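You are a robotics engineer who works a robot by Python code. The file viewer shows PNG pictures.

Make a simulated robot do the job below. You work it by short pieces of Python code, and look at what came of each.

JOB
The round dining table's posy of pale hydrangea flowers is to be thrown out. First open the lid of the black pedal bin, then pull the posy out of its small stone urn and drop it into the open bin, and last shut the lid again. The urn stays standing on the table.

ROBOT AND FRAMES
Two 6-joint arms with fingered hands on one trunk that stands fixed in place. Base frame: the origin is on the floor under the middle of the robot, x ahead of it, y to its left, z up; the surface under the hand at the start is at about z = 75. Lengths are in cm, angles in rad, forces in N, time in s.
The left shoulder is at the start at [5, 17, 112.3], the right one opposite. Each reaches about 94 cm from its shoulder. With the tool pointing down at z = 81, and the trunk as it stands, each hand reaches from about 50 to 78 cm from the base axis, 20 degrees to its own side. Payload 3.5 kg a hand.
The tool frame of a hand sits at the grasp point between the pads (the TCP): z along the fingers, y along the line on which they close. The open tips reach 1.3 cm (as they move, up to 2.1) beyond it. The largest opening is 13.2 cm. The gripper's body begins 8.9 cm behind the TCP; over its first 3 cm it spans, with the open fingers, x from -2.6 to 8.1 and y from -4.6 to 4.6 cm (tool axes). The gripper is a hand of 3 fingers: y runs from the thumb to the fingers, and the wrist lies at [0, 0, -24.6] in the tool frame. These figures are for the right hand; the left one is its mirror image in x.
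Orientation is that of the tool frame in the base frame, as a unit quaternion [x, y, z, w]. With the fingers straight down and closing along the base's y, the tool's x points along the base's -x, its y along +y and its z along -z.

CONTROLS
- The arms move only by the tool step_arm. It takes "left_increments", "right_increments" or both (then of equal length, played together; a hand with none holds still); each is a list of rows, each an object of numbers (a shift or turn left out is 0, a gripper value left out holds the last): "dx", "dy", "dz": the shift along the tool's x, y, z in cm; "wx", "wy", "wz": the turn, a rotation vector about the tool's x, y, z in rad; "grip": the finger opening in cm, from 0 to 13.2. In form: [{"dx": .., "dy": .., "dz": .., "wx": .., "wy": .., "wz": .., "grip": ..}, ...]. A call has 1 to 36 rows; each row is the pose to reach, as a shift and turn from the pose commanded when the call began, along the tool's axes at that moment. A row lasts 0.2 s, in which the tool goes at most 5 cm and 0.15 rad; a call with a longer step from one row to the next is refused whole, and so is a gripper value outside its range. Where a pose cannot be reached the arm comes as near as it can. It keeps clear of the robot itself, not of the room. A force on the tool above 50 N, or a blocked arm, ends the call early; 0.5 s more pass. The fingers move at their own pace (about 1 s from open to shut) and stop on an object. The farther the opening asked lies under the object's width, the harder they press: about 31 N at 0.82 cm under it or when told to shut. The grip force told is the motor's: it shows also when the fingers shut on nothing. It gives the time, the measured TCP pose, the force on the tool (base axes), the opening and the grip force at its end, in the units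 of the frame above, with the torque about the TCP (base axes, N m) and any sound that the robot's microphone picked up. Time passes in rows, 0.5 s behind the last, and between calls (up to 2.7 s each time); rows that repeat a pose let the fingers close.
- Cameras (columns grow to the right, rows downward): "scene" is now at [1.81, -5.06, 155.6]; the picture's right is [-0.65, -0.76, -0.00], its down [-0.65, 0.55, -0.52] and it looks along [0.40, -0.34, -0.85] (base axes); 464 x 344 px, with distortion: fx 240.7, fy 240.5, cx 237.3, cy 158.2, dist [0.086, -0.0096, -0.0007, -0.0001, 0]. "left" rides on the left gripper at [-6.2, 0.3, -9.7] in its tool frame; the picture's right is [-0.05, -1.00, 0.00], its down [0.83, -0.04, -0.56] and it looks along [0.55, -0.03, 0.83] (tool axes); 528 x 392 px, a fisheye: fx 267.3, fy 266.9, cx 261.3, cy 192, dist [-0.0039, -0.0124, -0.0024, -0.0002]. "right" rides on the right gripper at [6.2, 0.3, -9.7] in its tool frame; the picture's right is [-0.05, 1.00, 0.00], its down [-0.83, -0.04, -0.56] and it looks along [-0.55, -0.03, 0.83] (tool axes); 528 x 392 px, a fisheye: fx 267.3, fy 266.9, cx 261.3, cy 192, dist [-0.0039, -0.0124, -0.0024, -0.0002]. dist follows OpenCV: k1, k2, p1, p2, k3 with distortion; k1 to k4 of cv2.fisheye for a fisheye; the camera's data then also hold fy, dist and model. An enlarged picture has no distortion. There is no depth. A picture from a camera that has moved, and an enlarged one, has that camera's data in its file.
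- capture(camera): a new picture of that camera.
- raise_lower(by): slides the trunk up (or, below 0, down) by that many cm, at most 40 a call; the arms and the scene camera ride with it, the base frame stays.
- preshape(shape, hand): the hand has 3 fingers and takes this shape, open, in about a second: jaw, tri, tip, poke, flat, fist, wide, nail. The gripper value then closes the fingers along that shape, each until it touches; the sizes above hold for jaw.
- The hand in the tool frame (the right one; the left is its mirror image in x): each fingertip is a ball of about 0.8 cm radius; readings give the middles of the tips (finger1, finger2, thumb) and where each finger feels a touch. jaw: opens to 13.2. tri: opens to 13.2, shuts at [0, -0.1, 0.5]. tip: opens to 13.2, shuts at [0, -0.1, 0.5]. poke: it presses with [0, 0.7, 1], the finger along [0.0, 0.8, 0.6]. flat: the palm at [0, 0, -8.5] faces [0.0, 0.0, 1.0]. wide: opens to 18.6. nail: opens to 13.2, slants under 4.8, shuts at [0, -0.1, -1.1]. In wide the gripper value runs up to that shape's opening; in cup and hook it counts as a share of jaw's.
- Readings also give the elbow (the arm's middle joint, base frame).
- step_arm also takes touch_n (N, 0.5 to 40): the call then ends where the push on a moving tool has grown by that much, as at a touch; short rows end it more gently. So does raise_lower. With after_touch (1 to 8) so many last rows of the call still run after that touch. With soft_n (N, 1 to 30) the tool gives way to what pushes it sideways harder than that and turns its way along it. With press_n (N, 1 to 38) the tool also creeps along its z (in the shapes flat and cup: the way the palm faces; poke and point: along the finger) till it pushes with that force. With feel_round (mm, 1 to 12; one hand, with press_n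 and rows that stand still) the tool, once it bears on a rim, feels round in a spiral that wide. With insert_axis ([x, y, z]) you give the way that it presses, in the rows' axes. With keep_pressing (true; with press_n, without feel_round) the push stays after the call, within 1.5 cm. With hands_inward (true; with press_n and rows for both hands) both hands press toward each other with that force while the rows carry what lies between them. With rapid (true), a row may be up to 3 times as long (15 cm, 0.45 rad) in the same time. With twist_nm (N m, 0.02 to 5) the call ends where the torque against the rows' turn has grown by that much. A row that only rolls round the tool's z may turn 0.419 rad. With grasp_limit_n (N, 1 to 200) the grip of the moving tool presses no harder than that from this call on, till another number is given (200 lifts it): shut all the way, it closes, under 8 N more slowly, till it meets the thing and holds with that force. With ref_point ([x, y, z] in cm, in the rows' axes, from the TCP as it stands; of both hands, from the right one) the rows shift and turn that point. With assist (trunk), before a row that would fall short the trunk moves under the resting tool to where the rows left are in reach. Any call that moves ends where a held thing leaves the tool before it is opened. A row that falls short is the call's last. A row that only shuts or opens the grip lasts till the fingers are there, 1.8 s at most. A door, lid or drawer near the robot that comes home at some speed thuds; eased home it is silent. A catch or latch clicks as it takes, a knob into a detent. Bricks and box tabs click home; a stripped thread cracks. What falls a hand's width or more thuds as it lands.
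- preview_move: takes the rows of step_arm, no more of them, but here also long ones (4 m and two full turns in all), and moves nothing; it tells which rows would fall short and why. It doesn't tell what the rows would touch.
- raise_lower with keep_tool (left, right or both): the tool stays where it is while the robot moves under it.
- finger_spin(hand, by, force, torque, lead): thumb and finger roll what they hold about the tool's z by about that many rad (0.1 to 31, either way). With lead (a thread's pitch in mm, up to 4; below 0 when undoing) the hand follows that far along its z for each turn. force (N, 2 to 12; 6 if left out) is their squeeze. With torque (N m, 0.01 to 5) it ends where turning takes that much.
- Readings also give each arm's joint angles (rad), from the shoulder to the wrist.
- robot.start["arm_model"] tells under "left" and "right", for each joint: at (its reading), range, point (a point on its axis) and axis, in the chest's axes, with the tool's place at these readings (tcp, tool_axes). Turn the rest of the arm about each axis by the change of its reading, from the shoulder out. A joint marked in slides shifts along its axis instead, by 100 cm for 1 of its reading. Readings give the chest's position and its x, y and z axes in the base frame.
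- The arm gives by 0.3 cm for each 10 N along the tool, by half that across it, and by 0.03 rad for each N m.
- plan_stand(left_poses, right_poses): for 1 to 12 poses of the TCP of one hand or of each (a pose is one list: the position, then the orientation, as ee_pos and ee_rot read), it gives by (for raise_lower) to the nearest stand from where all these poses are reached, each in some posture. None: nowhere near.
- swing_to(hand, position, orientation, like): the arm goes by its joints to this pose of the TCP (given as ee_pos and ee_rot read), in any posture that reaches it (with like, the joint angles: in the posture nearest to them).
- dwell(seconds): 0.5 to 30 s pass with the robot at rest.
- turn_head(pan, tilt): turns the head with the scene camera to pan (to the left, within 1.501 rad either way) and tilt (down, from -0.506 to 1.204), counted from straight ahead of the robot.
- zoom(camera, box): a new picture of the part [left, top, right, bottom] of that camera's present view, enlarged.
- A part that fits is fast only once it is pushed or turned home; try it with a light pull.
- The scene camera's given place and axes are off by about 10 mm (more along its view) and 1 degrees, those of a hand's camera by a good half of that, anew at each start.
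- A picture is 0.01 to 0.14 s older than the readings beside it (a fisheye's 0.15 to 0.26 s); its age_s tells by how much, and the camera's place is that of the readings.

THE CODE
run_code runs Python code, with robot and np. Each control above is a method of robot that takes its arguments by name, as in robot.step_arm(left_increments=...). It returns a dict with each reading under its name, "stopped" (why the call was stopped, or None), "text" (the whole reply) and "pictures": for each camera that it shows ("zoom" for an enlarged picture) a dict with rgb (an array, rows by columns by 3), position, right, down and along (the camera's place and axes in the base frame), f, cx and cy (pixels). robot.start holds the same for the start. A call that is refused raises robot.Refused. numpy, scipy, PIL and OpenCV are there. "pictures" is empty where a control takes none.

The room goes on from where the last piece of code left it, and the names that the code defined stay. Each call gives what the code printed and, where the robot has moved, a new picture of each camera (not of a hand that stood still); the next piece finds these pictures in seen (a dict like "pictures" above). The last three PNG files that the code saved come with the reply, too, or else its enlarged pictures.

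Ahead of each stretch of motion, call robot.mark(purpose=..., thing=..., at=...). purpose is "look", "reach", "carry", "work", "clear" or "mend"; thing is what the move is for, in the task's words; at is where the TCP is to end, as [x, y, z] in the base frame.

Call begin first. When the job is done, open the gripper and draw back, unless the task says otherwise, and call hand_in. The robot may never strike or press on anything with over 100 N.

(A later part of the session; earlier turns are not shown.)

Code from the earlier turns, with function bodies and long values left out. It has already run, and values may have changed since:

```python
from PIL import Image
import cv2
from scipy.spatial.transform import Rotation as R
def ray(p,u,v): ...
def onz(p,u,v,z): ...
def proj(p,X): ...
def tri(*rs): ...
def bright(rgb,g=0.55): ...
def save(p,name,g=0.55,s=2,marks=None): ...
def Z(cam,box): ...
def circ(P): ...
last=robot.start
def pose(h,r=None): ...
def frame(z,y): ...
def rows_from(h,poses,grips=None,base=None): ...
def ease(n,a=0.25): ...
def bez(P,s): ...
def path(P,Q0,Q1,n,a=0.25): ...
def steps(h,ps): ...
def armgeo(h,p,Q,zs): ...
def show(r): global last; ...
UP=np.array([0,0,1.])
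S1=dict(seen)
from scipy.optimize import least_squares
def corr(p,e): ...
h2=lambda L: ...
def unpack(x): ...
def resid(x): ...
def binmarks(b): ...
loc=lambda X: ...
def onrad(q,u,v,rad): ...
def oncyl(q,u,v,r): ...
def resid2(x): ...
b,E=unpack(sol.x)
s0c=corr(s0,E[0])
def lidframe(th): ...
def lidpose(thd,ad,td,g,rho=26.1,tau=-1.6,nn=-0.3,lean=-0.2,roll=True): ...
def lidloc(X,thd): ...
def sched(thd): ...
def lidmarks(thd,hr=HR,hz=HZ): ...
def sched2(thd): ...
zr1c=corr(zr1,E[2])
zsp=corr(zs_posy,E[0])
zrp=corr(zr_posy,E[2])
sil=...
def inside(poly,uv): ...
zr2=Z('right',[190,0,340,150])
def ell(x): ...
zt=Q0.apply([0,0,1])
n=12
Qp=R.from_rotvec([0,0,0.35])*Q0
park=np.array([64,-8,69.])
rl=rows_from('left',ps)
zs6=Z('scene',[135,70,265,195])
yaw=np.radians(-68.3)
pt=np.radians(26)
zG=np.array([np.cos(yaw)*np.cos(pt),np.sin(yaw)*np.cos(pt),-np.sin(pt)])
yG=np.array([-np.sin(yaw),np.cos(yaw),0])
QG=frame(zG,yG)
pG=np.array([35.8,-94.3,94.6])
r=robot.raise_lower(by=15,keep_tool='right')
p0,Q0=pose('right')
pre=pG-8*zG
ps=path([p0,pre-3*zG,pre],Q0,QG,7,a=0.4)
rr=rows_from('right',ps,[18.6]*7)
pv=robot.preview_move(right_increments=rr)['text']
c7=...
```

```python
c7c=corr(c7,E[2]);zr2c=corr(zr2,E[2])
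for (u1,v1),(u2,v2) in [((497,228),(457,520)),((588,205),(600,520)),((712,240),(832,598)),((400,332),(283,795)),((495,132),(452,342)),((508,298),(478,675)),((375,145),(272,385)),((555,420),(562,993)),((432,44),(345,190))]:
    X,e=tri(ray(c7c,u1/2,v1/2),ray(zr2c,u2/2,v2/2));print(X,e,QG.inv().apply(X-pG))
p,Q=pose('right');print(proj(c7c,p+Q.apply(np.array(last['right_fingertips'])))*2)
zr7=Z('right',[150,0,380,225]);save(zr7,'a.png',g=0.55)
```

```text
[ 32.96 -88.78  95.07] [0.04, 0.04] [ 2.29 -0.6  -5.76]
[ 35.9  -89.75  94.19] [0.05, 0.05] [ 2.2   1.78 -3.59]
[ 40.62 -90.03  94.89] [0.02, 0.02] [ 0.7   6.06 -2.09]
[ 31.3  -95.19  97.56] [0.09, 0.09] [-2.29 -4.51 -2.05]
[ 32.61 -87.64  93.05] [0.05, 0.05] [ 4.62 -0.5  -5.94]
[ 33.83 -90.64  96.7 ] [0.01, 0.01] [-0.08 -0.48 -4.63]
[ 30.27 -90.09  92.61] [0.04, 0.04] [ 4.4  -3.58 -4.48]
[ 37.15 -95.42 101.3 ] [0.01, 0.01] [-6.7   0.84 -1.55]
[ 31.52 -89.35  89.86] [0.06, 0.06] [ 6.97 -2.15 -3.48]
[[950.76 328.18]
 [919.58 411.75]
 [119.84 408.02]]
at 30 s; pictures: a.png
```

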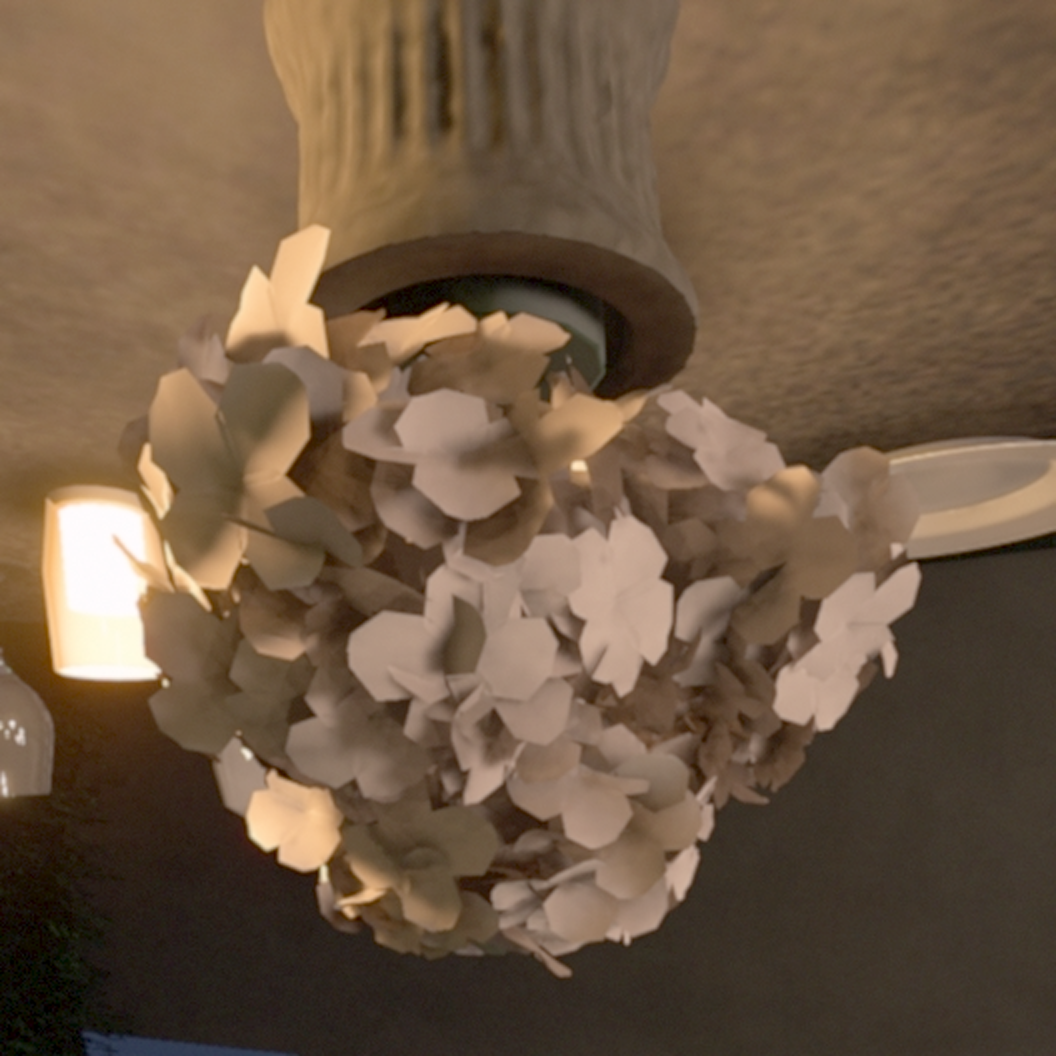

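```python
pG=np.array([36.0,-94.9,94.4]);p0,Q0=pose('right')
ps=path([p0,pG],Q0,QG,7,a=0.45)
rr=rows_from('right',ps+[ps[-1]]*3,[18.6]*8+[0,0]);pv=robot.preview_move(right_increments=rr)['text'];print(pv,steps('right',ps))
if pv.startswith('every row is in reach'):
    robot.mark(purpose='reach',thing='the posy of hydrangea flowers',at=[float(x) for x in pG])
    show(robot.step_arm(right_increments=rr,grasp_limit_n=7))
    c8=robot.capture(camera='right')['pictures']['right'];save(c8,'a.png',g=0.55)
```

```text
every row is in reach
right fingertips at the last pose, as now bent (base frame): [[44.8, -89.7, 93.9], [45.2, -90.6, 96.1], [25.9, -97.3, 95.2]] (np.float64(2.18), 0.001)
t: 33.9
left_ee_pos: [64.3, -8.05, 84.05]
left_ee_rot: [0.372, 0.817, -0.062, 0.435]
left_ft_force: [0.0, 0.3, -0.3]
left_mean force: [0.09, -0.04, -0.08]
left_torque: [0.07, 0.0, 0.0]
left_gripper_width: 2.38
left_grip_force: 0.0
left_shape: jaw
left_fingertips: [[-1.27, 2.1, 0.56], [1.2, 2.01, 0.53], [0.06, -2.12, 0.43]]
left_joint angles: [-0.326, 1.791, 0.0, 0.044, 0.243, -0.909, 0.984]
left_elbow: [38.43, 5.37, 97.02]
right_ee_pos: [35.9, -94.88, 94.33]
right_ee_rot: [0.476, 0.703, -0.297, 0.437]
right_ft_force: [-1.1, 0.9, 1.0]
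right_mean force: [-0.36, 0.29, 0.54]
right_torque: [0.05, -0.05, -0.04]
right_gripper_width: 15.87
right_grip_force: 4.6
right_shape: wide
right_fingertips: [[1.16, 8.47, -0.26], [-1.2, 7.97, 0.17], [0.06, -9.14, -0.77]]
right_touch: [[1.24, 7.52, -1.41], [-0.71, 7.31, 0.45], [0.43, -5.22, -5.27]]
right_joint angles: [1.192, 1.829, 0.0, 0.218, 0.003, -0.714, -1.576]
right_elbow: [24.34, -65.48, 103.07]
right joints allow a turn about the tool's z of: [4.538, -1.396]
trunk travel left (down, up): [-37.8, 33.2]
chest position: [-0.07, -0.12, 89.15]
chest axes: [[1.0, 0.0, 0.0002], [0.0, 1.0, 0.0007], [-0.0002, -0.0007, 1.0]]
head pan, tilt: [-0.707, 1.019]
at 34 s; pictures: scene, right, a.png
```

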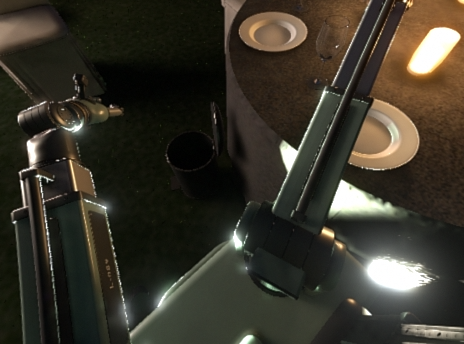

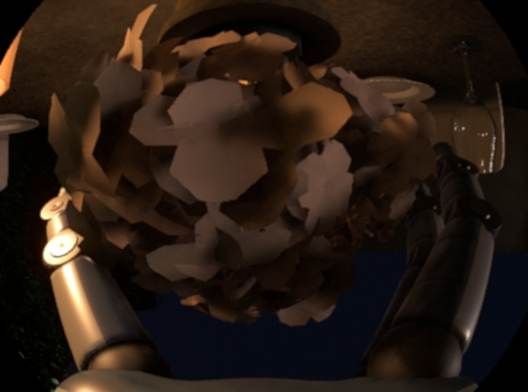

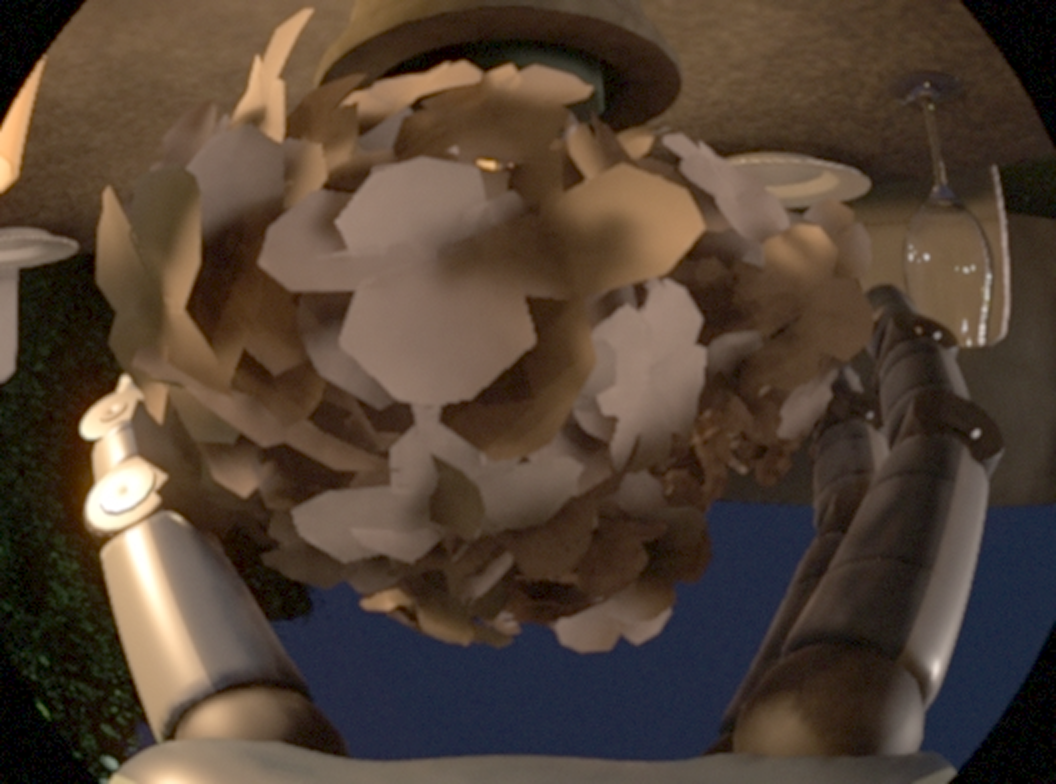

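```python
r=robot.capture(camera='right');print(r['text']);c8=r['pictures']['right'];c8c=corr(c8,E[2])
t=np.linspace(0,6.283,50)
urn=[(np.c_[35.6+4.3*np.cos(t),-94.3+4.3*np.sin(t),0*t+89.1],(0,255,0))]
save(c8c,'a.png',g=0.55,marks=urn);save(c7c,'b.png',g=0.55,marks=urn)
```

```text
taken
at 34 s; pictures: a.png, b.png
```

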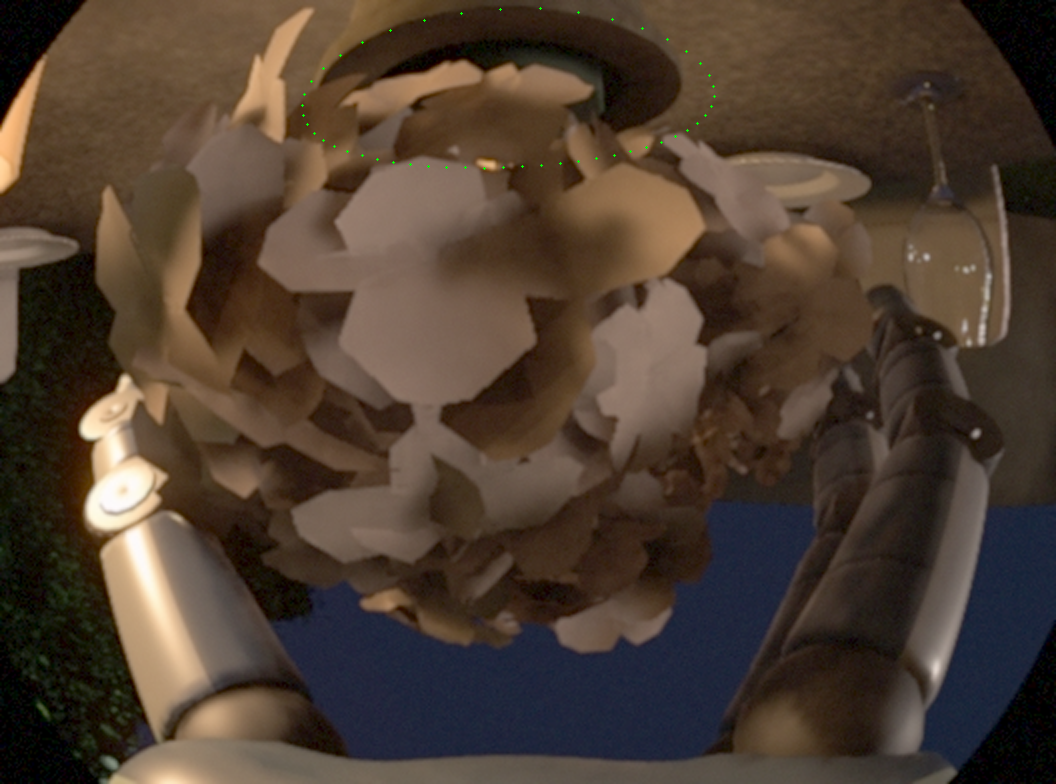

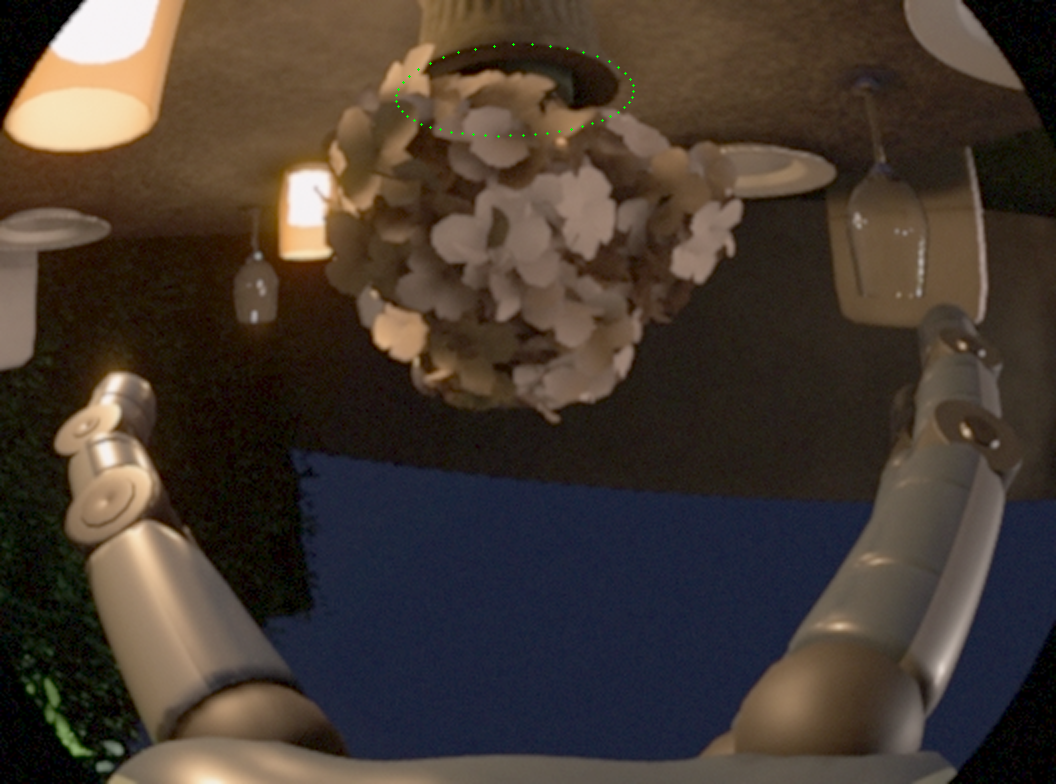

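```python
p0,Q0=pose('right')
ps=[(p0+[0,0,z],Q0) for z in (0,0.2,0.7,1.4,2.2,2.8,3.0)]
rr=rows_from('right',ps,[0]*len(ps))
robot.mark(purpose='work',thing='pull the posy out of its urn',at=[36.0,-94.9,107.0])
show(robot.step_arm(right_increments=rr,grasp_limit_n=11))
c9=robot.capture(camera='right')['pictures']['right'];save(corr(c9,E[2]),'a.png',g=0.55,marks=urn)
```

```text
t: 35.9
left_ee_pos: [64.31, -8.04, 84.05]
left_ee_rot: [0.372, 0.817, -0.062, 0.435]
left_ft_force: [0.3, 0.8, -0.2]
left_torque: [0.02, -0.03, 0.0]
left_gripper_width: 2.38
left_grip_force: 0.1
left_shape: jaw
left_fingertips: [[-1.27, 2.1, 0.56], [1.2, 2.01, 0.53], [0.06, -2.12, 0.43]]
left_joint angles: [-0.326, 1.791, 0.0, 0.044, 0.243, -0.909, 0.984]
left_elbow: [38.43, 5.37, 97.02]
right_ee_pos: [35.96, -94.85, 97.48]
right_ee_rot: [0.475, 0.703, -0.297, 0.437]
right_ft_force: [0.6, 0.7, 2.0]
right_torque: [0.0, 0.06, 0.0]
right_gripper_width: 10.96
right_grip_force: 10.8
right_shape: wide
right_fingertips: [[1.18, 6.1, 0.73], [-1.24, 4.83, 0.64], [-0.04, -6.3, 0.83]]
right_touch: [[1.38, 5.61, 1.01], -, [0.33, -5.7, 0.88]]
right_joint angles: [1.192, 1.874, 0.0, 0.225, 0.0, -0.759, -1.574]
right_elbow: [24.38, -65.25, 105.48]
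right joints allow a turn about the tool's z of: [4.538, -1.396]
trunk travel left (down, up): [-37.8, 33.2]
chest position: [-0.06, -0.12, 89.15]
chest axes: [[1.0, 0.0, 0.0002], [0.0, 1.0, 0.0006], [-0.0002, -0.0006, 1.0]]
head pan, tilt: [-0.707, 1.019]
at 36 s; pictures: scene, right, a.png
```

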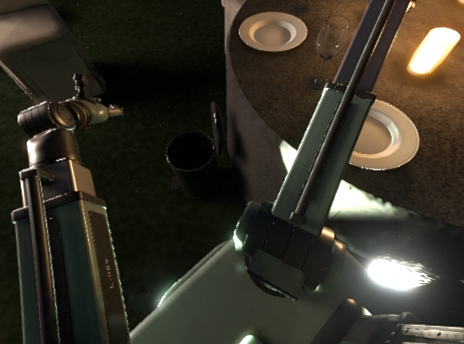

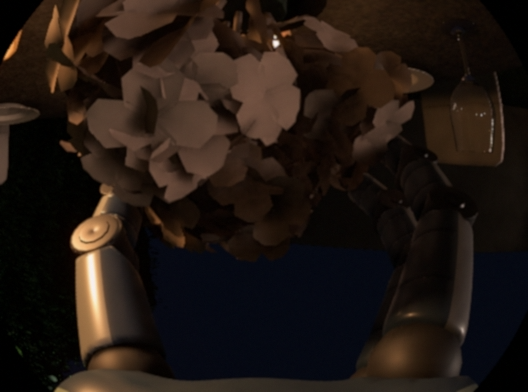

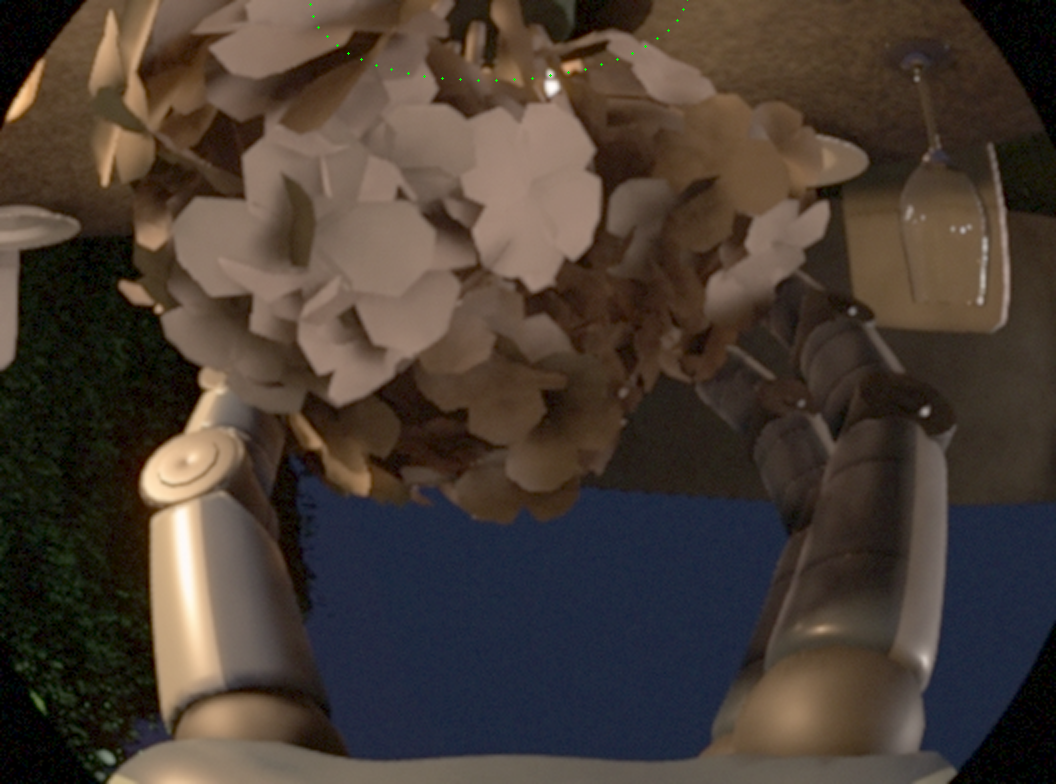

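```python
c9c=corr(c9,E[2])
FL={}
for k,((u1,v1),(u2,v2)) in dict(centre=((497,228),(457,520)),pink=((588,205),(600,520)),rightf=((712,240),(832,598)),orange=((400,332),(283,795)),low=((495,132),(452,342)),under=((508,298),(478,675)),leftf=((375,145),(272,385)),top=((555,420),(562,993)),leaf=((432,44),(345,190))).items():
    FL[k]=tri(ray(c7c,u1/2,v1/2),ray(zr2c,u2/2,v2/2))[0]
for k,X in FL.items(): print(k,proj(c8c,X)[0]*2,proj(c9c,X)[0]*2)
z9=Z('right',[150,0,400,110]);save(z9,'a.png',g=0.45)
zs9=Z('scene',[300,0,464,120]);save(zs9,'b.png',g=0.6)
```

```text
centre [455.21 484.91] [425.89 181.26]
pink [655.91 365.53] [633.46 149.15]
rightf [846.09 385.32] [835.02 231.49]
orange [324.06 516.75] [303.1  382.09]
low [427.4  258.53] [413.91 -58.81]
under [493.82 547.9 ] [470.95 339.5 ]
leftf [190.93 261.17] [204.36  40.84]
top [569.21 609.76] [561.   510.28]
leaf [303.04   8.39] [ 326.1  -135.84]
at 36 s; pictures: a.png, b.png
```

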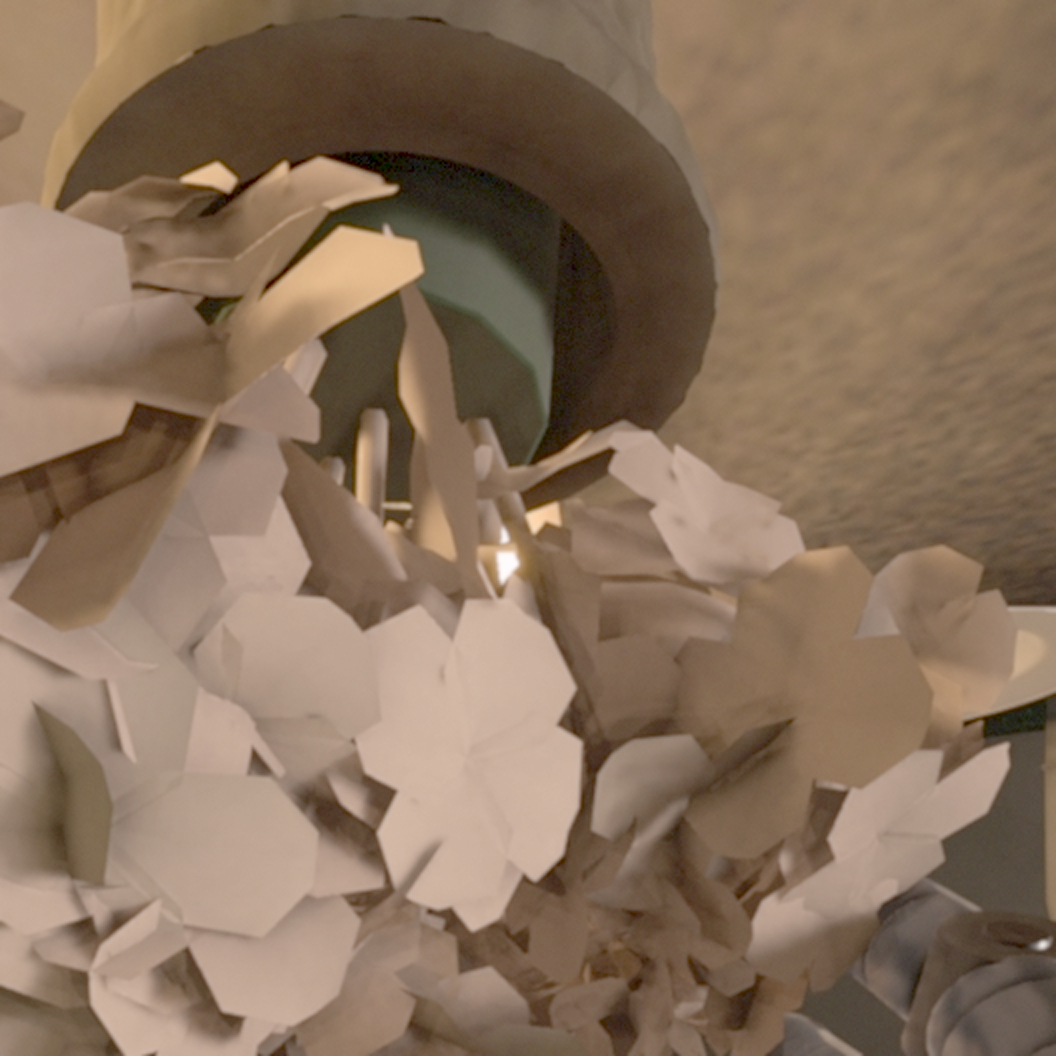

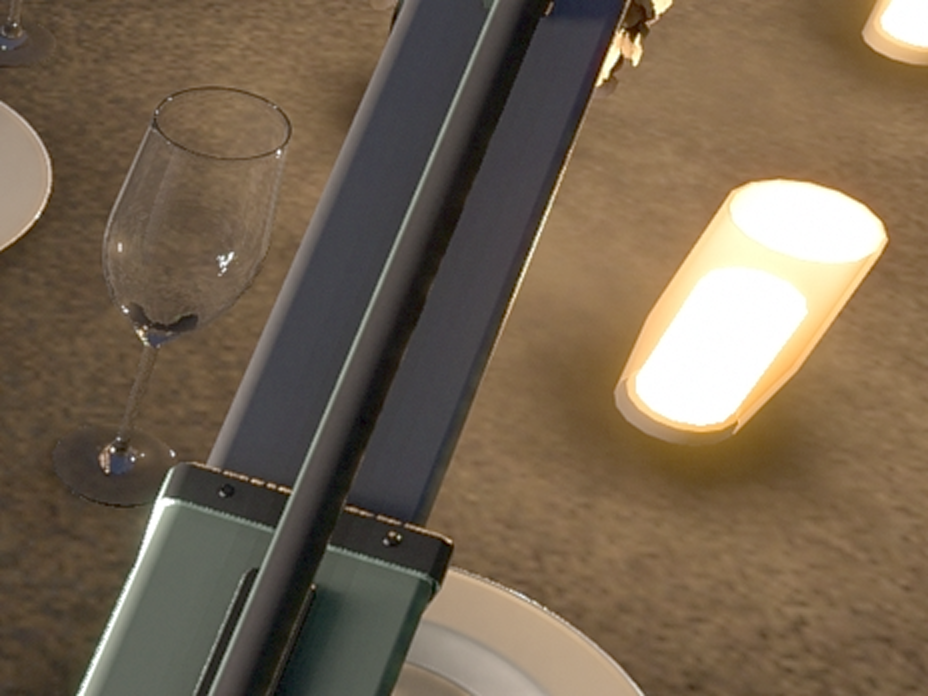

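```python
z9c=corr(z9,E[2]);zr7c=corr(zr7,E[2])
rims=[('zr2',zr2c,h2([(345,253),(420,225),(500,219),(580,235),(650,273),(682,320),(686,365)])),
      ('zr7',zr7c,h2([(315,278),(380,245),(480,231),(580,238),(660,270),(695,320),(680,370),(625,395)])),
      ('zrp',zrp,h2([(235,735),(290,768),(340,820),(375,875),(378,900),(365,915)])),
      ('zsp',zsp,h2([(333,345),(335,370),(355,395),(390,412),(430,420)])),
      ('c8',c8c,h2([(322,85),(380,35),(450,12),(520,8),(600,22),(660,52),(681,85),(660,115),(620,128)])),
      ('z9',z9c,h2([(60,210),(120,110),(220,45),(370,16),(520,45),(640,120),(705,220),(716,300),(690,390),(650,435)]))]
for z in (88.2,88.6,89.0):
    print(z,[(k,*circ([onz(p,u,v,z) for u,v in L])) for k,p,L in rims])
# posy pose by florets
def pnp(p,uv):
    def f(x):
        Rm=R.from_rotvec(x[3:]);c=np.array([35.8,-94.8,92.]);out=[]
        for k,(u,v) in uv.items():
            X=Rm.apply(FL[k]-c)+c+x[:3];o,d=ray(p,u/2,v/2);out+=list(np.cross(X-o,d))
        return np.r_[out,x[3:]*0.5,x[:3]*0.02]
    s=least_squares(f,np.zeros(6));return s.x[:3],np.degrees(s.x[3:]),np.std(s.fun).round(2)
print(pnp(c8c,dict(centre=(455,495),pink=(650,372),low=(430,283),under=(490,575),leftf=(160,310),leaf=(312,10),rightf=(815,385))))
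print(pnp(c9c,dict(centre=(298,222),pink=(532,195),rightf=(768,250),under=(335,335),leftf=(125,110),top=(520,515))))
```

```text
88.2 [('zr2', array([ 35.84, -95.74]), 4.44), ('zr7', array([ 36.  , -95.49]), 4.11), ('zrp', array([ 35.66, -95.76]), 4.67), ('zsp', array([ 36.02, -95.16]), 4.38), ('c8', array([ 35.86, -95.51]), 4.17), ('z9', array([ 35.82, -95.76]), 4.28)]
88.6 [('zr2', array([ 35.62, -95.12]), 4.34), ('zr7', array([ 35.7 , -94.65]), 3.92), ('zrp', array([ 35.64, -95.15]), 4.6), ('zsp', array([ 35.82, -94.63]), 4.35), ('c8', array([ 35.56, -94.63]), 3.85), ('z9', array([ 35.64, -95.17]), 4.08)]
89.0 [('zr2', array([ 35.4 , -94.51]), 4.24), ('zr7', array([ 35.39, -93.81]), 3.74), ('zrp', array([ 35.62, -94.55]), 4.53), ('zsp', array([ 35.63, -94.09]), 4.33), ('c8', array([ 35.27, -93.76]), 3.53), ('z9', array([ 35.46, -94.59]), 3.87)]
(array([-0.71, -0.17,  0.36]), array([-2.04,  1.33, -6.27]), np.float64(0.09))
(array([-0.98, -0.7 ,  0.22]), array([ 0.85, -0.81,  4.58]), np.float64(0.16))
at 36 s; pictures: none, as the robot has not moved
```

```python
U=np.array([35.9,-95.5,0]);fw=np.array([np.cos(yaw),np.sin(yaw),0])
ul=lambda X:np.array([(X-U)@yG,(X-U)@fw,X[2]])
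cor=dict(rightf=((315,253),(835,600)),leftf=((475,393),(272,385)),topg=((503,245),(410,808)),pink=((397,320),(600,520)),mid=((488,313),(363,630)),
 orange=((568,250),(283,795)),or2=((615,272),(200,745)),or2b=((615,272),(175,650)),or3=((572,335),(150,530)),or3b=((572,335),(165,620)),or4=((520,385),(190,430)),dark=((545,385),(160,420)),
 green=((527,345),(225,570)),rlow=((290,290),(860,470)),rg=((345,300),(760,490)),rund=((335,330),(695,405)),leaf=((450,428),(305,245)),low=((410,385),(452,342)),rtop=((350,200),(790,750)),rtop2=((400,195),(700,810)),tp=((440,150),(650,920)))
for k,(a_,b_) in cor.items():
    X,e=tri(ray(zsp,a_[0]/2,a_[1]/2),ray(zr1c,b_[0]/2,b_[1]/2));print(k,ul(X),e)
sil7=(zr7c,h2([(325,225),(300,230),(255,265),(228,330),(185,335),(120,430),(115,540),(150,710),(215,765),(250,840),(320,915),(375,945),(450,955),(570,975),(630,940),(695,870),(715,810),(770,800),(810,745),(895,670),(920,565),(915,500),(880,450),(780,455),(715,400),(660,395),(570,335),(445,303),(330,312)]))
zl1p=corr(S1['left'],E[1])
silL=[((u/12-.5)+295,(v/12-.5)+245) for u,v in [(340,240),(420,205),(490,210),(540,250),(565,350),(620,355),(660,420),(640,510),(590,600),(520,640),(490,700),(400,720),(260,640),(245,430),(320,350)]]
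G=np.stack(np.meshgrid(np.arange(-11,11,.25),np.arange(-11,11,.25),np.arange(87,103,.5),indexing='ij'),-1);sh=G.shape[:3];G=G.reshape(-1,3)
W=U+G[:,:1]*yG+G[:,1:2]*fw+G[:,2:]*UP
ok=np.ones(len(G),bool)
for p,poly in sil+[sil7]: ok&=inside(poly,proj(p,W))
ok=ok.reshape(sh);tiles=[]
for z in range(89,101):
    k=int((z-87)*2);im=cv2.resize((ok[:,:,k].T[::-1]*160).astype(np.uint8),None,fx=3,fy=3,interpolation=cv2.INTER_NEAREST);im=np.dstack([im]*3).copy()
    for s_ in range(-10,11,5): cv2.line(im,(132+12*s_,0),(132+12*s_,263),(0,90,0));cv2.line(im,(0,132+12*s_),(263,132+12*s_),(0,90,0))
    cv2.putText(im,str(z),(3,18),0,0.6,(255,255,0));tiles.append(im)
Image.fromarray(np.vstack([np.hstack(tiles[i:i+4]) for i in (0,4,8)])).save('a.png')
def onx(c,p,Q,u,v,x):
    o,d=ray(c,u/2,v/2);o=Q.inv().apply(o-p);d=Q.inv().apply(d);return o+d*(x-o[0])/d[0]
print('thumb joints',[onx(c8c,np.array([35.9,-94.88,94.33]),Q0,u,v,1.0) for u,v in [(125,492),(110,413),(210,740)]],[onx(c9c,*pose('right'),u,v,1.0) for u,v in [(188,462),(215,378)]])
```

```text
rightf [ 7.03 -2.19 94.29] [0.11, 0.11]
leftf [-2.62 -8.98 93.76] [0.02, 0.02]
topg [-1.15 -4.73 98.72] [0.07, 0.07]
pink [ 2.14 -7.15 95.11] [0.07, 0.07]
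mid [-1.72 -6.45 96.29] [0.01, 0.01]
orange [-4.07 -1.5  97.32] [0.0, 0.0]
or2 [-6.64  1.71 94.97] [0.18, 0.18]
or2b [-7.7   6.58 91.31] [0.61, 0.61]
or3 [-6.48 -0.38 91.81] [0.51, 0.51]
or3b [-5.79 -3.79 94.66] [0.1, 0.1]
or4 [-4.62 -5.63 92.43] [0.04, 0.04]
dark [-6.06 -1.85 90.09] [0.13, 0.13]
green [-4.   -6.31 95.12] [0.0, 0.0]
rlow [ 7.62 -1.9  91.7 ] [0.08, 0.08]
rg [ 4.92 -5.14 93.9 ] [0.21, 0.21]
rund [ 4.65 -1.21 89.78] [0.2, 0.2]
leaf [-2.35 -7.16 90.33] [0.15, 0.15]
low [  0.27 -11.59  95.02] [0.1, 0.1]
rtop [ 6.35 -0.83 96.66] [0.13, 0.13]
rtop2 [ 4.24 -1.95 98.18] [0.01, 0.01]
tp [ 3.31 -0.39 99.93] [0.01, 0.01]
thumb joints [array([ 1.  , -6.36, -5.41]), array([ 1.  , -8.53, -3.19]), array([ 1.  , -3.01, -8.91])] [array([ 1.  , -5.52, -4.36]), array([ 1.  , -6.38, -1.67])]
at 36 s; pictures: a.png
```

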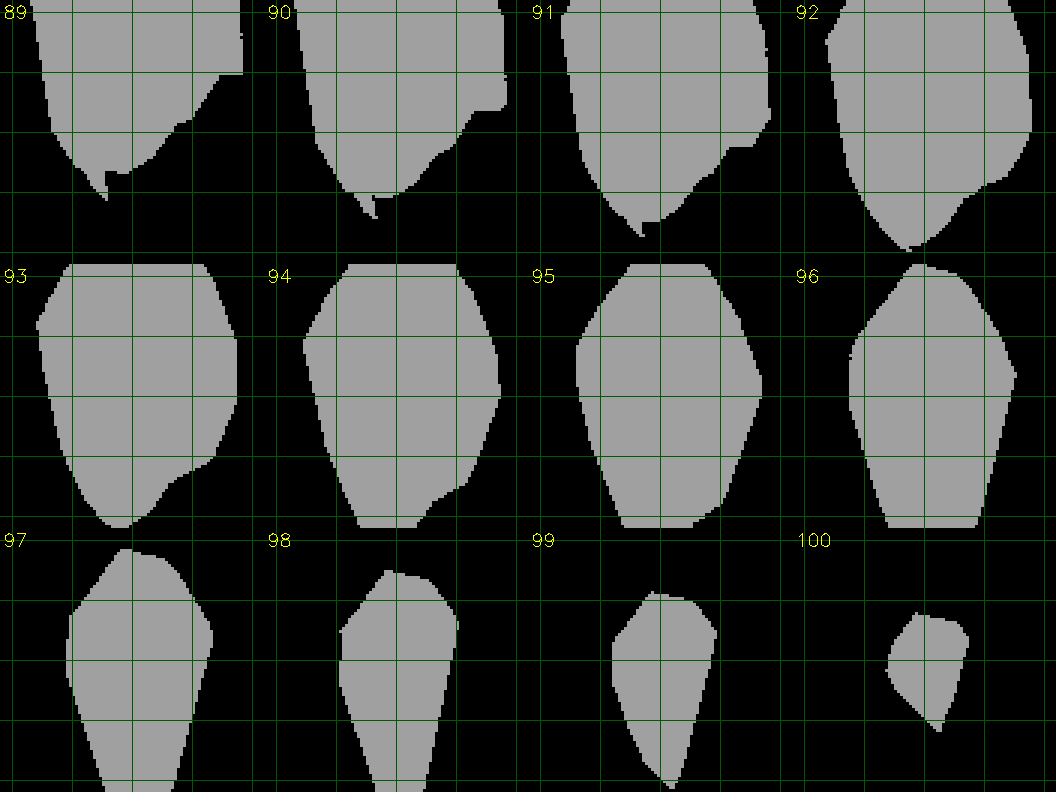

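```python
yaw2=np.radians(-56);pt2=np.radians(12)
zG2=np.array([np.cos(yaw2)*np.cos(pt2),np.sin(yaw2)*np.cos(pt2),-np.sin(pt2)]);yG2=np.array([-np.sin(yaw2),np.cos(yaw2),0]);QG2=frame(zG2,yG2)
pG2=U+0.0*yG-0.7*fw+91.0*UP;pre=pG2-3.2*zG2
p0,Q0=pose('right')
ps=[(p0,Q0)]*2+path([p0,p0-5*fw+[0,0,-1],pre],Q0,QG2,8,a=0.4)
rr=rows_from('right',ps,[18.6]*len(ps));pv=robot.preview_move(right_increments=rr)['text'];print(pv,steps('right',ps),armgeo('right',pre,QG2,89.15),pG2)
if pv.startswith('every row is in reach'):
    robot.mark(purpose='mend',thing='grip the posy anew, lower down',at=[round(float(x),1) for x in pG2])
    show(robot.step_arm(right_increments=rr))
    c10=robot.capture(camera='right')['pictures']['right'];c10c=corr(c10,E[2])
    urn=[(np.c_[35.9+4.25*np.cos(t),-95.5+4.25*np.sin(t),0*t+88.2],(0,255,0))]
    save(c10c,'a.png',g=0.55,marks=urn)
```

```text
every row is in reach
right fingertips at the last pose, as now bent (base frame): [[39.2, -89.3, 90.3], [38.4, -90.4, 92.7], [29.1, -96.5, 91.5]] (np.float64(1.62), 0.067) {'w': array([ 20.4, -72.3,  96.8]), 'L': np.float64(57.9), 'pitch': 8, 'yaw': -74, 'bend': 27, 'tab': np.float64(-31.2)} [ 35.64 -94.85  91.  ]
t: 39.6
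left_ee_pos: [64.3, -8.07, 84.05]
left_ee_rot: [0.372, 0.817, -0.062, 0.435]
left_ft_force: [-0.3, -0.4, -0.2]
left_torque: [-0.05, 0.0, 0.01]
left_gripper_width: 2.38
left_grip_force: 0.1
left_shape: jaw
left_fingertips: [[-1.27, 2.1, 0.56], [1.2, 2.01, 0.53], [0.06, -2.12, 0.43]]
left_joint angles: [-0.326, 1.791, 0.0, 0.044, 0.243, -0.909, 0.984]
left_elbow: [38.43, 5.37, 97.02]
right_ee_pos: [33.8, -92.44, 91.62]
right_ee_rot: [0.366, 0.685, -0.296, 0.556]
right_ft_force: [-0.1, 0.4, -0.3]
right_torque: [-0.01, -0.01, -0.02]
right_gripper_width: 18.5
right_grip_force: 0.0
right_shape: wide
right_fingertips: [[1.23, 9.93, -1.13], [-1.22, 10.19, -1.2], [0.01, -10.18, -1.54]]
right_joint angles: [1.297, 1.703, 0.0, 0.159, 0.75, -0.461, -2.332]
right_elbow: [17.77, -62.88, 95.19]
right joints allow a turn about the tool's z of: [5.236, -0.698]
trunk travel left (down, up): [-37.8, 33.2]
chest position: [-0.07, -0.14, 89.15]
chest axes: [[1.0, 0.0, 0.0002], [0.0, 1.0, 0.0009], [-0.0002, -0.0009, 1.0]]
head pan, tilt: [-0.707, 1.019]
at 40 s; pictures: scene, right, a.png
```

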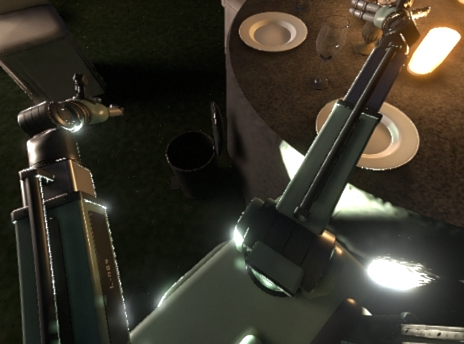

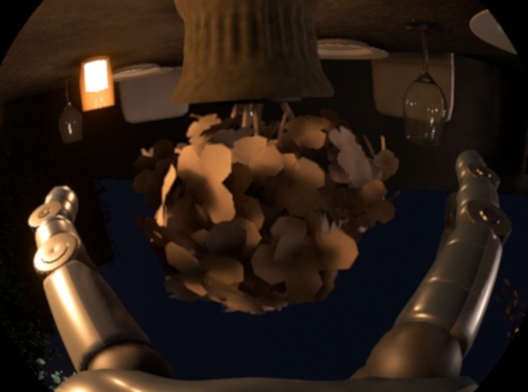

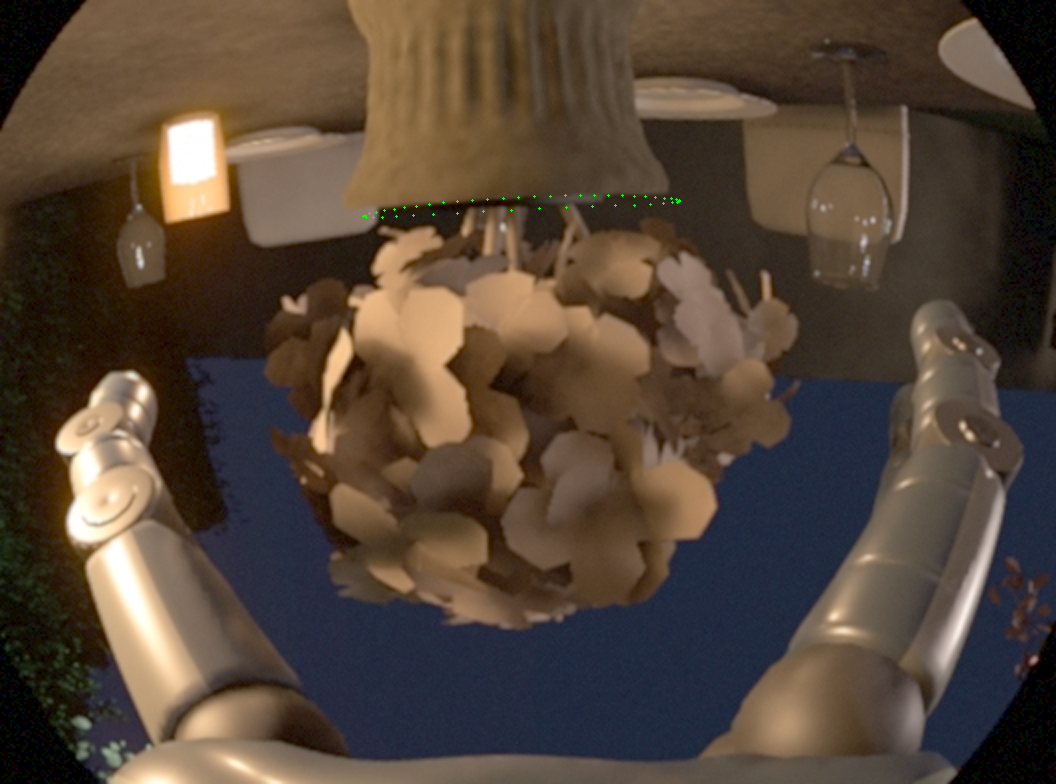

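```python
zh=np.array([np.cos(yaw2),np.sin(yaw2),0])
def onfw(c,u,v,off=0):
    o,d=ray(c,u/2,v/2);X=o+d*(((pG2-o)@zh+off)/(d@zh));return np.array([(X-pG2)@yG2,X[2]]).round(1).tolist()
for nm,L in dict(left=[(385,232),(350,290),(310,285),(283,302),(265,340),(270,380),(272,432),(305,500),(333,575)],right=[(660,222),(695,250),(730,272),(767,272),(797,325),(790,420),(750,452),(718,510),(665,580)],rim=[(345,205),(668,190)]).items():
    print(nm,[onfw(c10c,u,v) for u,v in L]);print('   +2',[onfw(c10c,u,v,2) for u,v in L]);print('   -2',[onfw(c10c,u,v,-2) for u,v in L])
z10=Z('right',[110,70,420,330]);save(z10,'a.png',g=0.5)
```

```text
left [[-3.8, 88.7], [-5.0, 90.3], [-6.2, 90.0], [-7.2, 90.4], [-8.0, 91.6], [-8.2, 92.9], [-8.6, 94.7], [-8.0, 97.3], [-7.8, 100.7]]
   +2 [[-4.4, 88.9], [-5.8, 90.6], [-7.1, 90.4], [-8.3, 90.8], [-9.2, 92.1], [-9.4, 93.6], [-9.8, 95.7], [-9.2, 98.7], [-8.9, 102.6]]
   -2 [[-3.2, 88.6], [-4.2, 89.9], [-5.3, 89.7], [-6.1, 90.0], [-6.9, 91.0], [-7.0, 92.1], [-7.3, 93.7], [-6.8, 95.9], [-6.6, 98.9]]
right [[3.5, 88.8], [4.5, 89.6], [5.6, 90.2], [6.7, 90.2], [7.9, 91.7], [8.1, 94.8], [6.8, 95.9], [6.0, 98.1], [4.4, 101.1]]
   +2 [[4.0, 89.0], [5.1, 89.8], [6.3, 90.5], [7.6, 90.5], [8.9, 92.3], [9.2, 95.9], [7.7, 97.1], [6.8, 99.6], [5.0, 103.0]]
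   -2 [[3.1, 88.6], [3.9, 89.3], [4.8, 89.8], [5.8, 89.8], [6.8, 91.1], [7.0, 93.8], [5.9, 94.7], [5.2, 96.6], [3.9, 99.2]]
rim [[-4.9, 87.9], [3.8, 88.0]]
   +2 [[-5.6, 87.9], [4.3, 88.0]]
   -2 [[-4.1, 87.8], [3.3, 87.9]]
at 40 s; pictures: a.png
```

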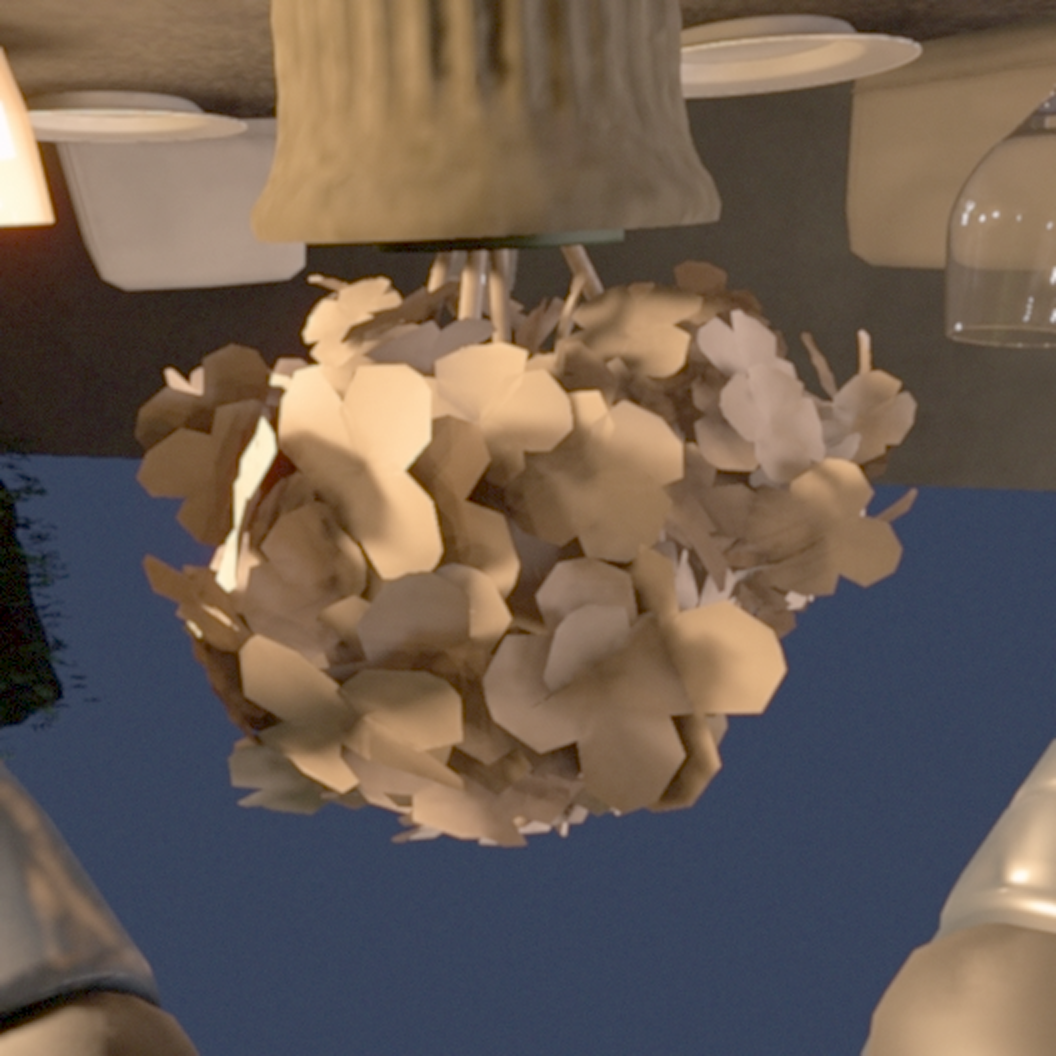

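```python
pG3=pG2-0.15*yG2+[0,0,-0.1];p0,Q0=pose('right')
ps=path([p0,pG3],Q0,QG2,4,a=0.5)
rr=rows_from('right',ps+[ps[-1]]*4,[18.6]*5+[0,0,0])
robot.mark(purpose='mend',thing='grip the posy anew, lower down',at=[round(float(x),1) for x in pG3])
show(robot.step_arm(right_increments=rr,grasp_limit_n=7))
c11=robot.capture(camera='right')['pictures']['right'];save(corr(c11,E[2]),'a.png',g=0.55,marks=urn)
p,Q=pose('right')
for tp,tc in zip(last['right_fingertips'],last.get('right_touch',[None]*3)):
    print(tp,tc)
```

```text
t: 43.4
left_ee_pos: [64.3, -8.06, 84.05]
left_ee_rot: [0.372, 0.817, -0.062, 0.435]
left_ft_force: [0.1, 0.9, 0.0]
left_mean force: [0.03, -0.02, 0.03]
left_torque: [-0.03, 0.01, -0.01]
left_gripper_width: 2.38
left_grip_force: 0.1
left_shape: jaw
left_fingertips: [[-1.27, 2.1, 0.56], [1.2, 2.01, 0.53], [0.06, -2.12, 0.43]]
left_joint angles: [-0.326, 1.791, 0.0, 0.044, 0.243, -0.909, 0.984]
left_elbow: [38.43, 5.37, 97.02]
right_ee_pos: [35.53, -94.75, 90.83]
right_ee_rot: [0.366, 0.685, -0.296, 0.556]
right_ft_force: [0.2, 0.2, 0.5]
right_mean force: [-0.67, 0.4, 0.1]
right_torque: [-0.03, 0.01, -0.02]
right_gripper_width: 15.59
right_grip_force: 0.1
right_shape: wide
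right_fingertips: [[1.17, 6.4, 0.56], [-1.14, 7.83, 0.26], [0.01, -10.18, -1.54]]
right_touch: [-, -, [-0.26, -2.92, -7.75]]
right_joint angles: [1.281, 1.684, 0.0, 0.185, 0.749, -0.436, -2.332]
right_elbow: [19.29, -65.03, 94.93]
right joints allow a turn about the tool's z of: [5.236, -0.698]
trunk travel left (down, up): [-37.8, 33.2]
chest position: [-0.07, -0.14, 89.15]
chest axes: [[1.0, 0.0, 0.0002], [0.0, 1.0, 0.0009], [-0.0002, -0.0009, 1.0]]
head pan, tilt: [-0.707, 1.019]
[1.17, 6.4, 0.56] None
[-1.14, 7.83, 0.26] None
[0.01, -10.18, -1.54] [-0.26, -2.92, -7.75]
at 43 s; pictures: scene, right, a.png
```

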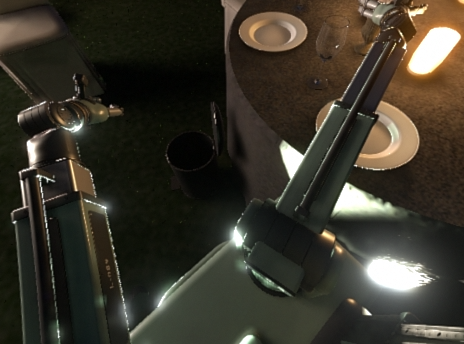

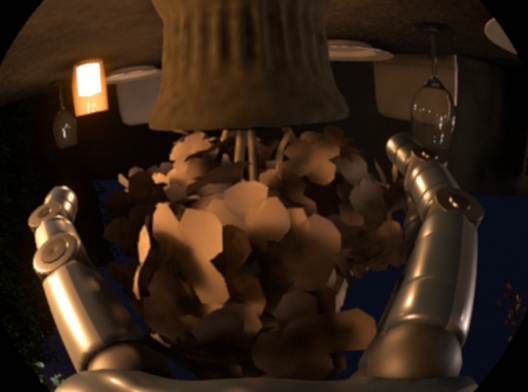

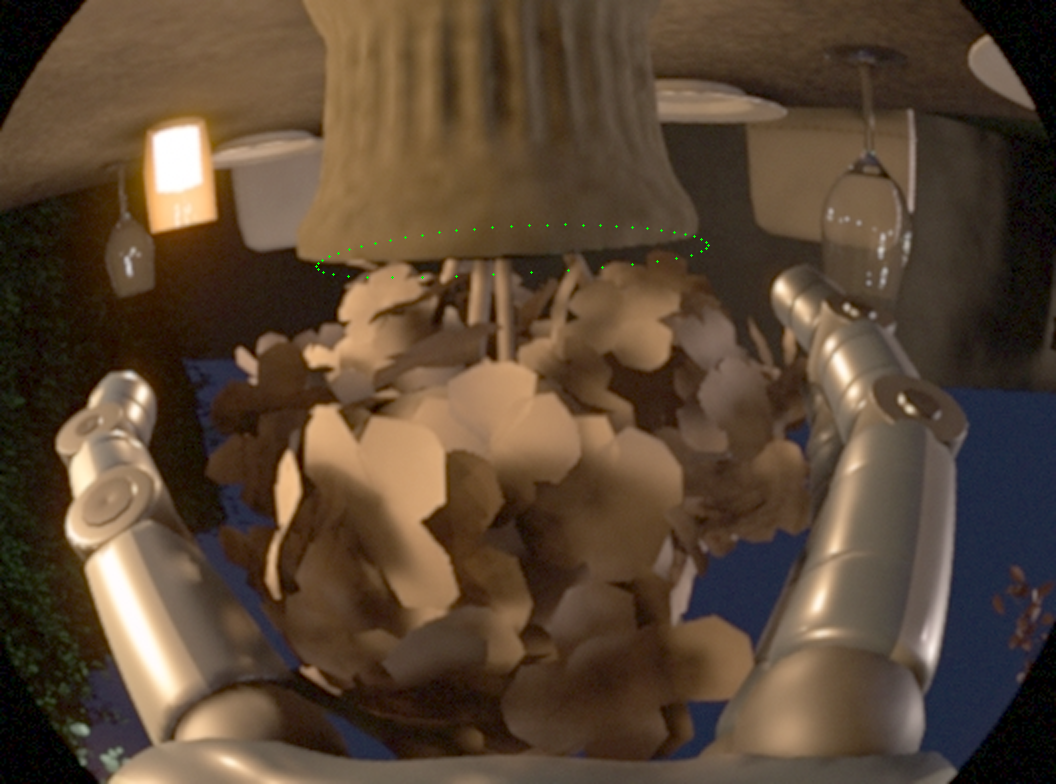

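```python
p0,Q0=pose('right')
pG4=p0-0.85*zG2-0.8*yG2;pG4[2]=90.9;QG4=R.from_rotvec([0,0,np.radians(-2.5)])*Q0
ps=[(p0,Q0)]+path([p0,pG4],Q0,QG4,2,a=0.5)
rr=rows_from('right',ps+[ps[-1]]*4,[18.6]*4+[0,0,0])
robot.mark(purpose='mend',thing='grip the posy anew, lower down',at=[round(float(x),1) for x in pG4])
r=robot.step_arm(right_increments=rr,grasp_limit_n=7);last=r
def brief(r,h):
    print('t',r['t'],'stopped',r['stopped'])
    for l in r['text'].split('\n'):
        if l.startswith(h) or not (l.startswith('left') or l.startswith('right') or l.startswith('chest') or l.startswith('head') or l.startswith('t:')): print(l)
brief(r,'right')
c12=robot.capture(camera='right')['pictures']['right'];save(corr(c12,E[2]),'a.png',g=0.55,marks=urn)
```

```text
t 48.1 stopped None
right_ee_pos: [34.42, -94.71, 90.91]
right_ee_rot: [0.378, 0.678, -0.305, 0.551]
right_ft_force: [0.5, 0.9, -0.4]
right_mean force: [0.1, 0.2, 0.07]
right_torque: [-0.03, 0.02, 0.0]
right_gripper_width: 11.75
right_grip_force: 0.0
right_shape: wide
right_fingertips: [[1.21, 5.72, 0.56], [-1.21, 7.77, 0.41], [0.0, -6.8, 0.4]]
right_touch: [-, [-1.67, 6.26, -2.26], -]
right_joint angles: [1.285, 1.686, 0.0, 0.178, 0.691, -0.419, -2.272]
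right_elbow: [18.82, -64.3, 94.54]
right joints allow a turn about the tool's z of: [5.236, -0.698]
trunk travel left (down, up): [-37.8, 33.2]
at 48 s; pictures: scene, right, a.png
```

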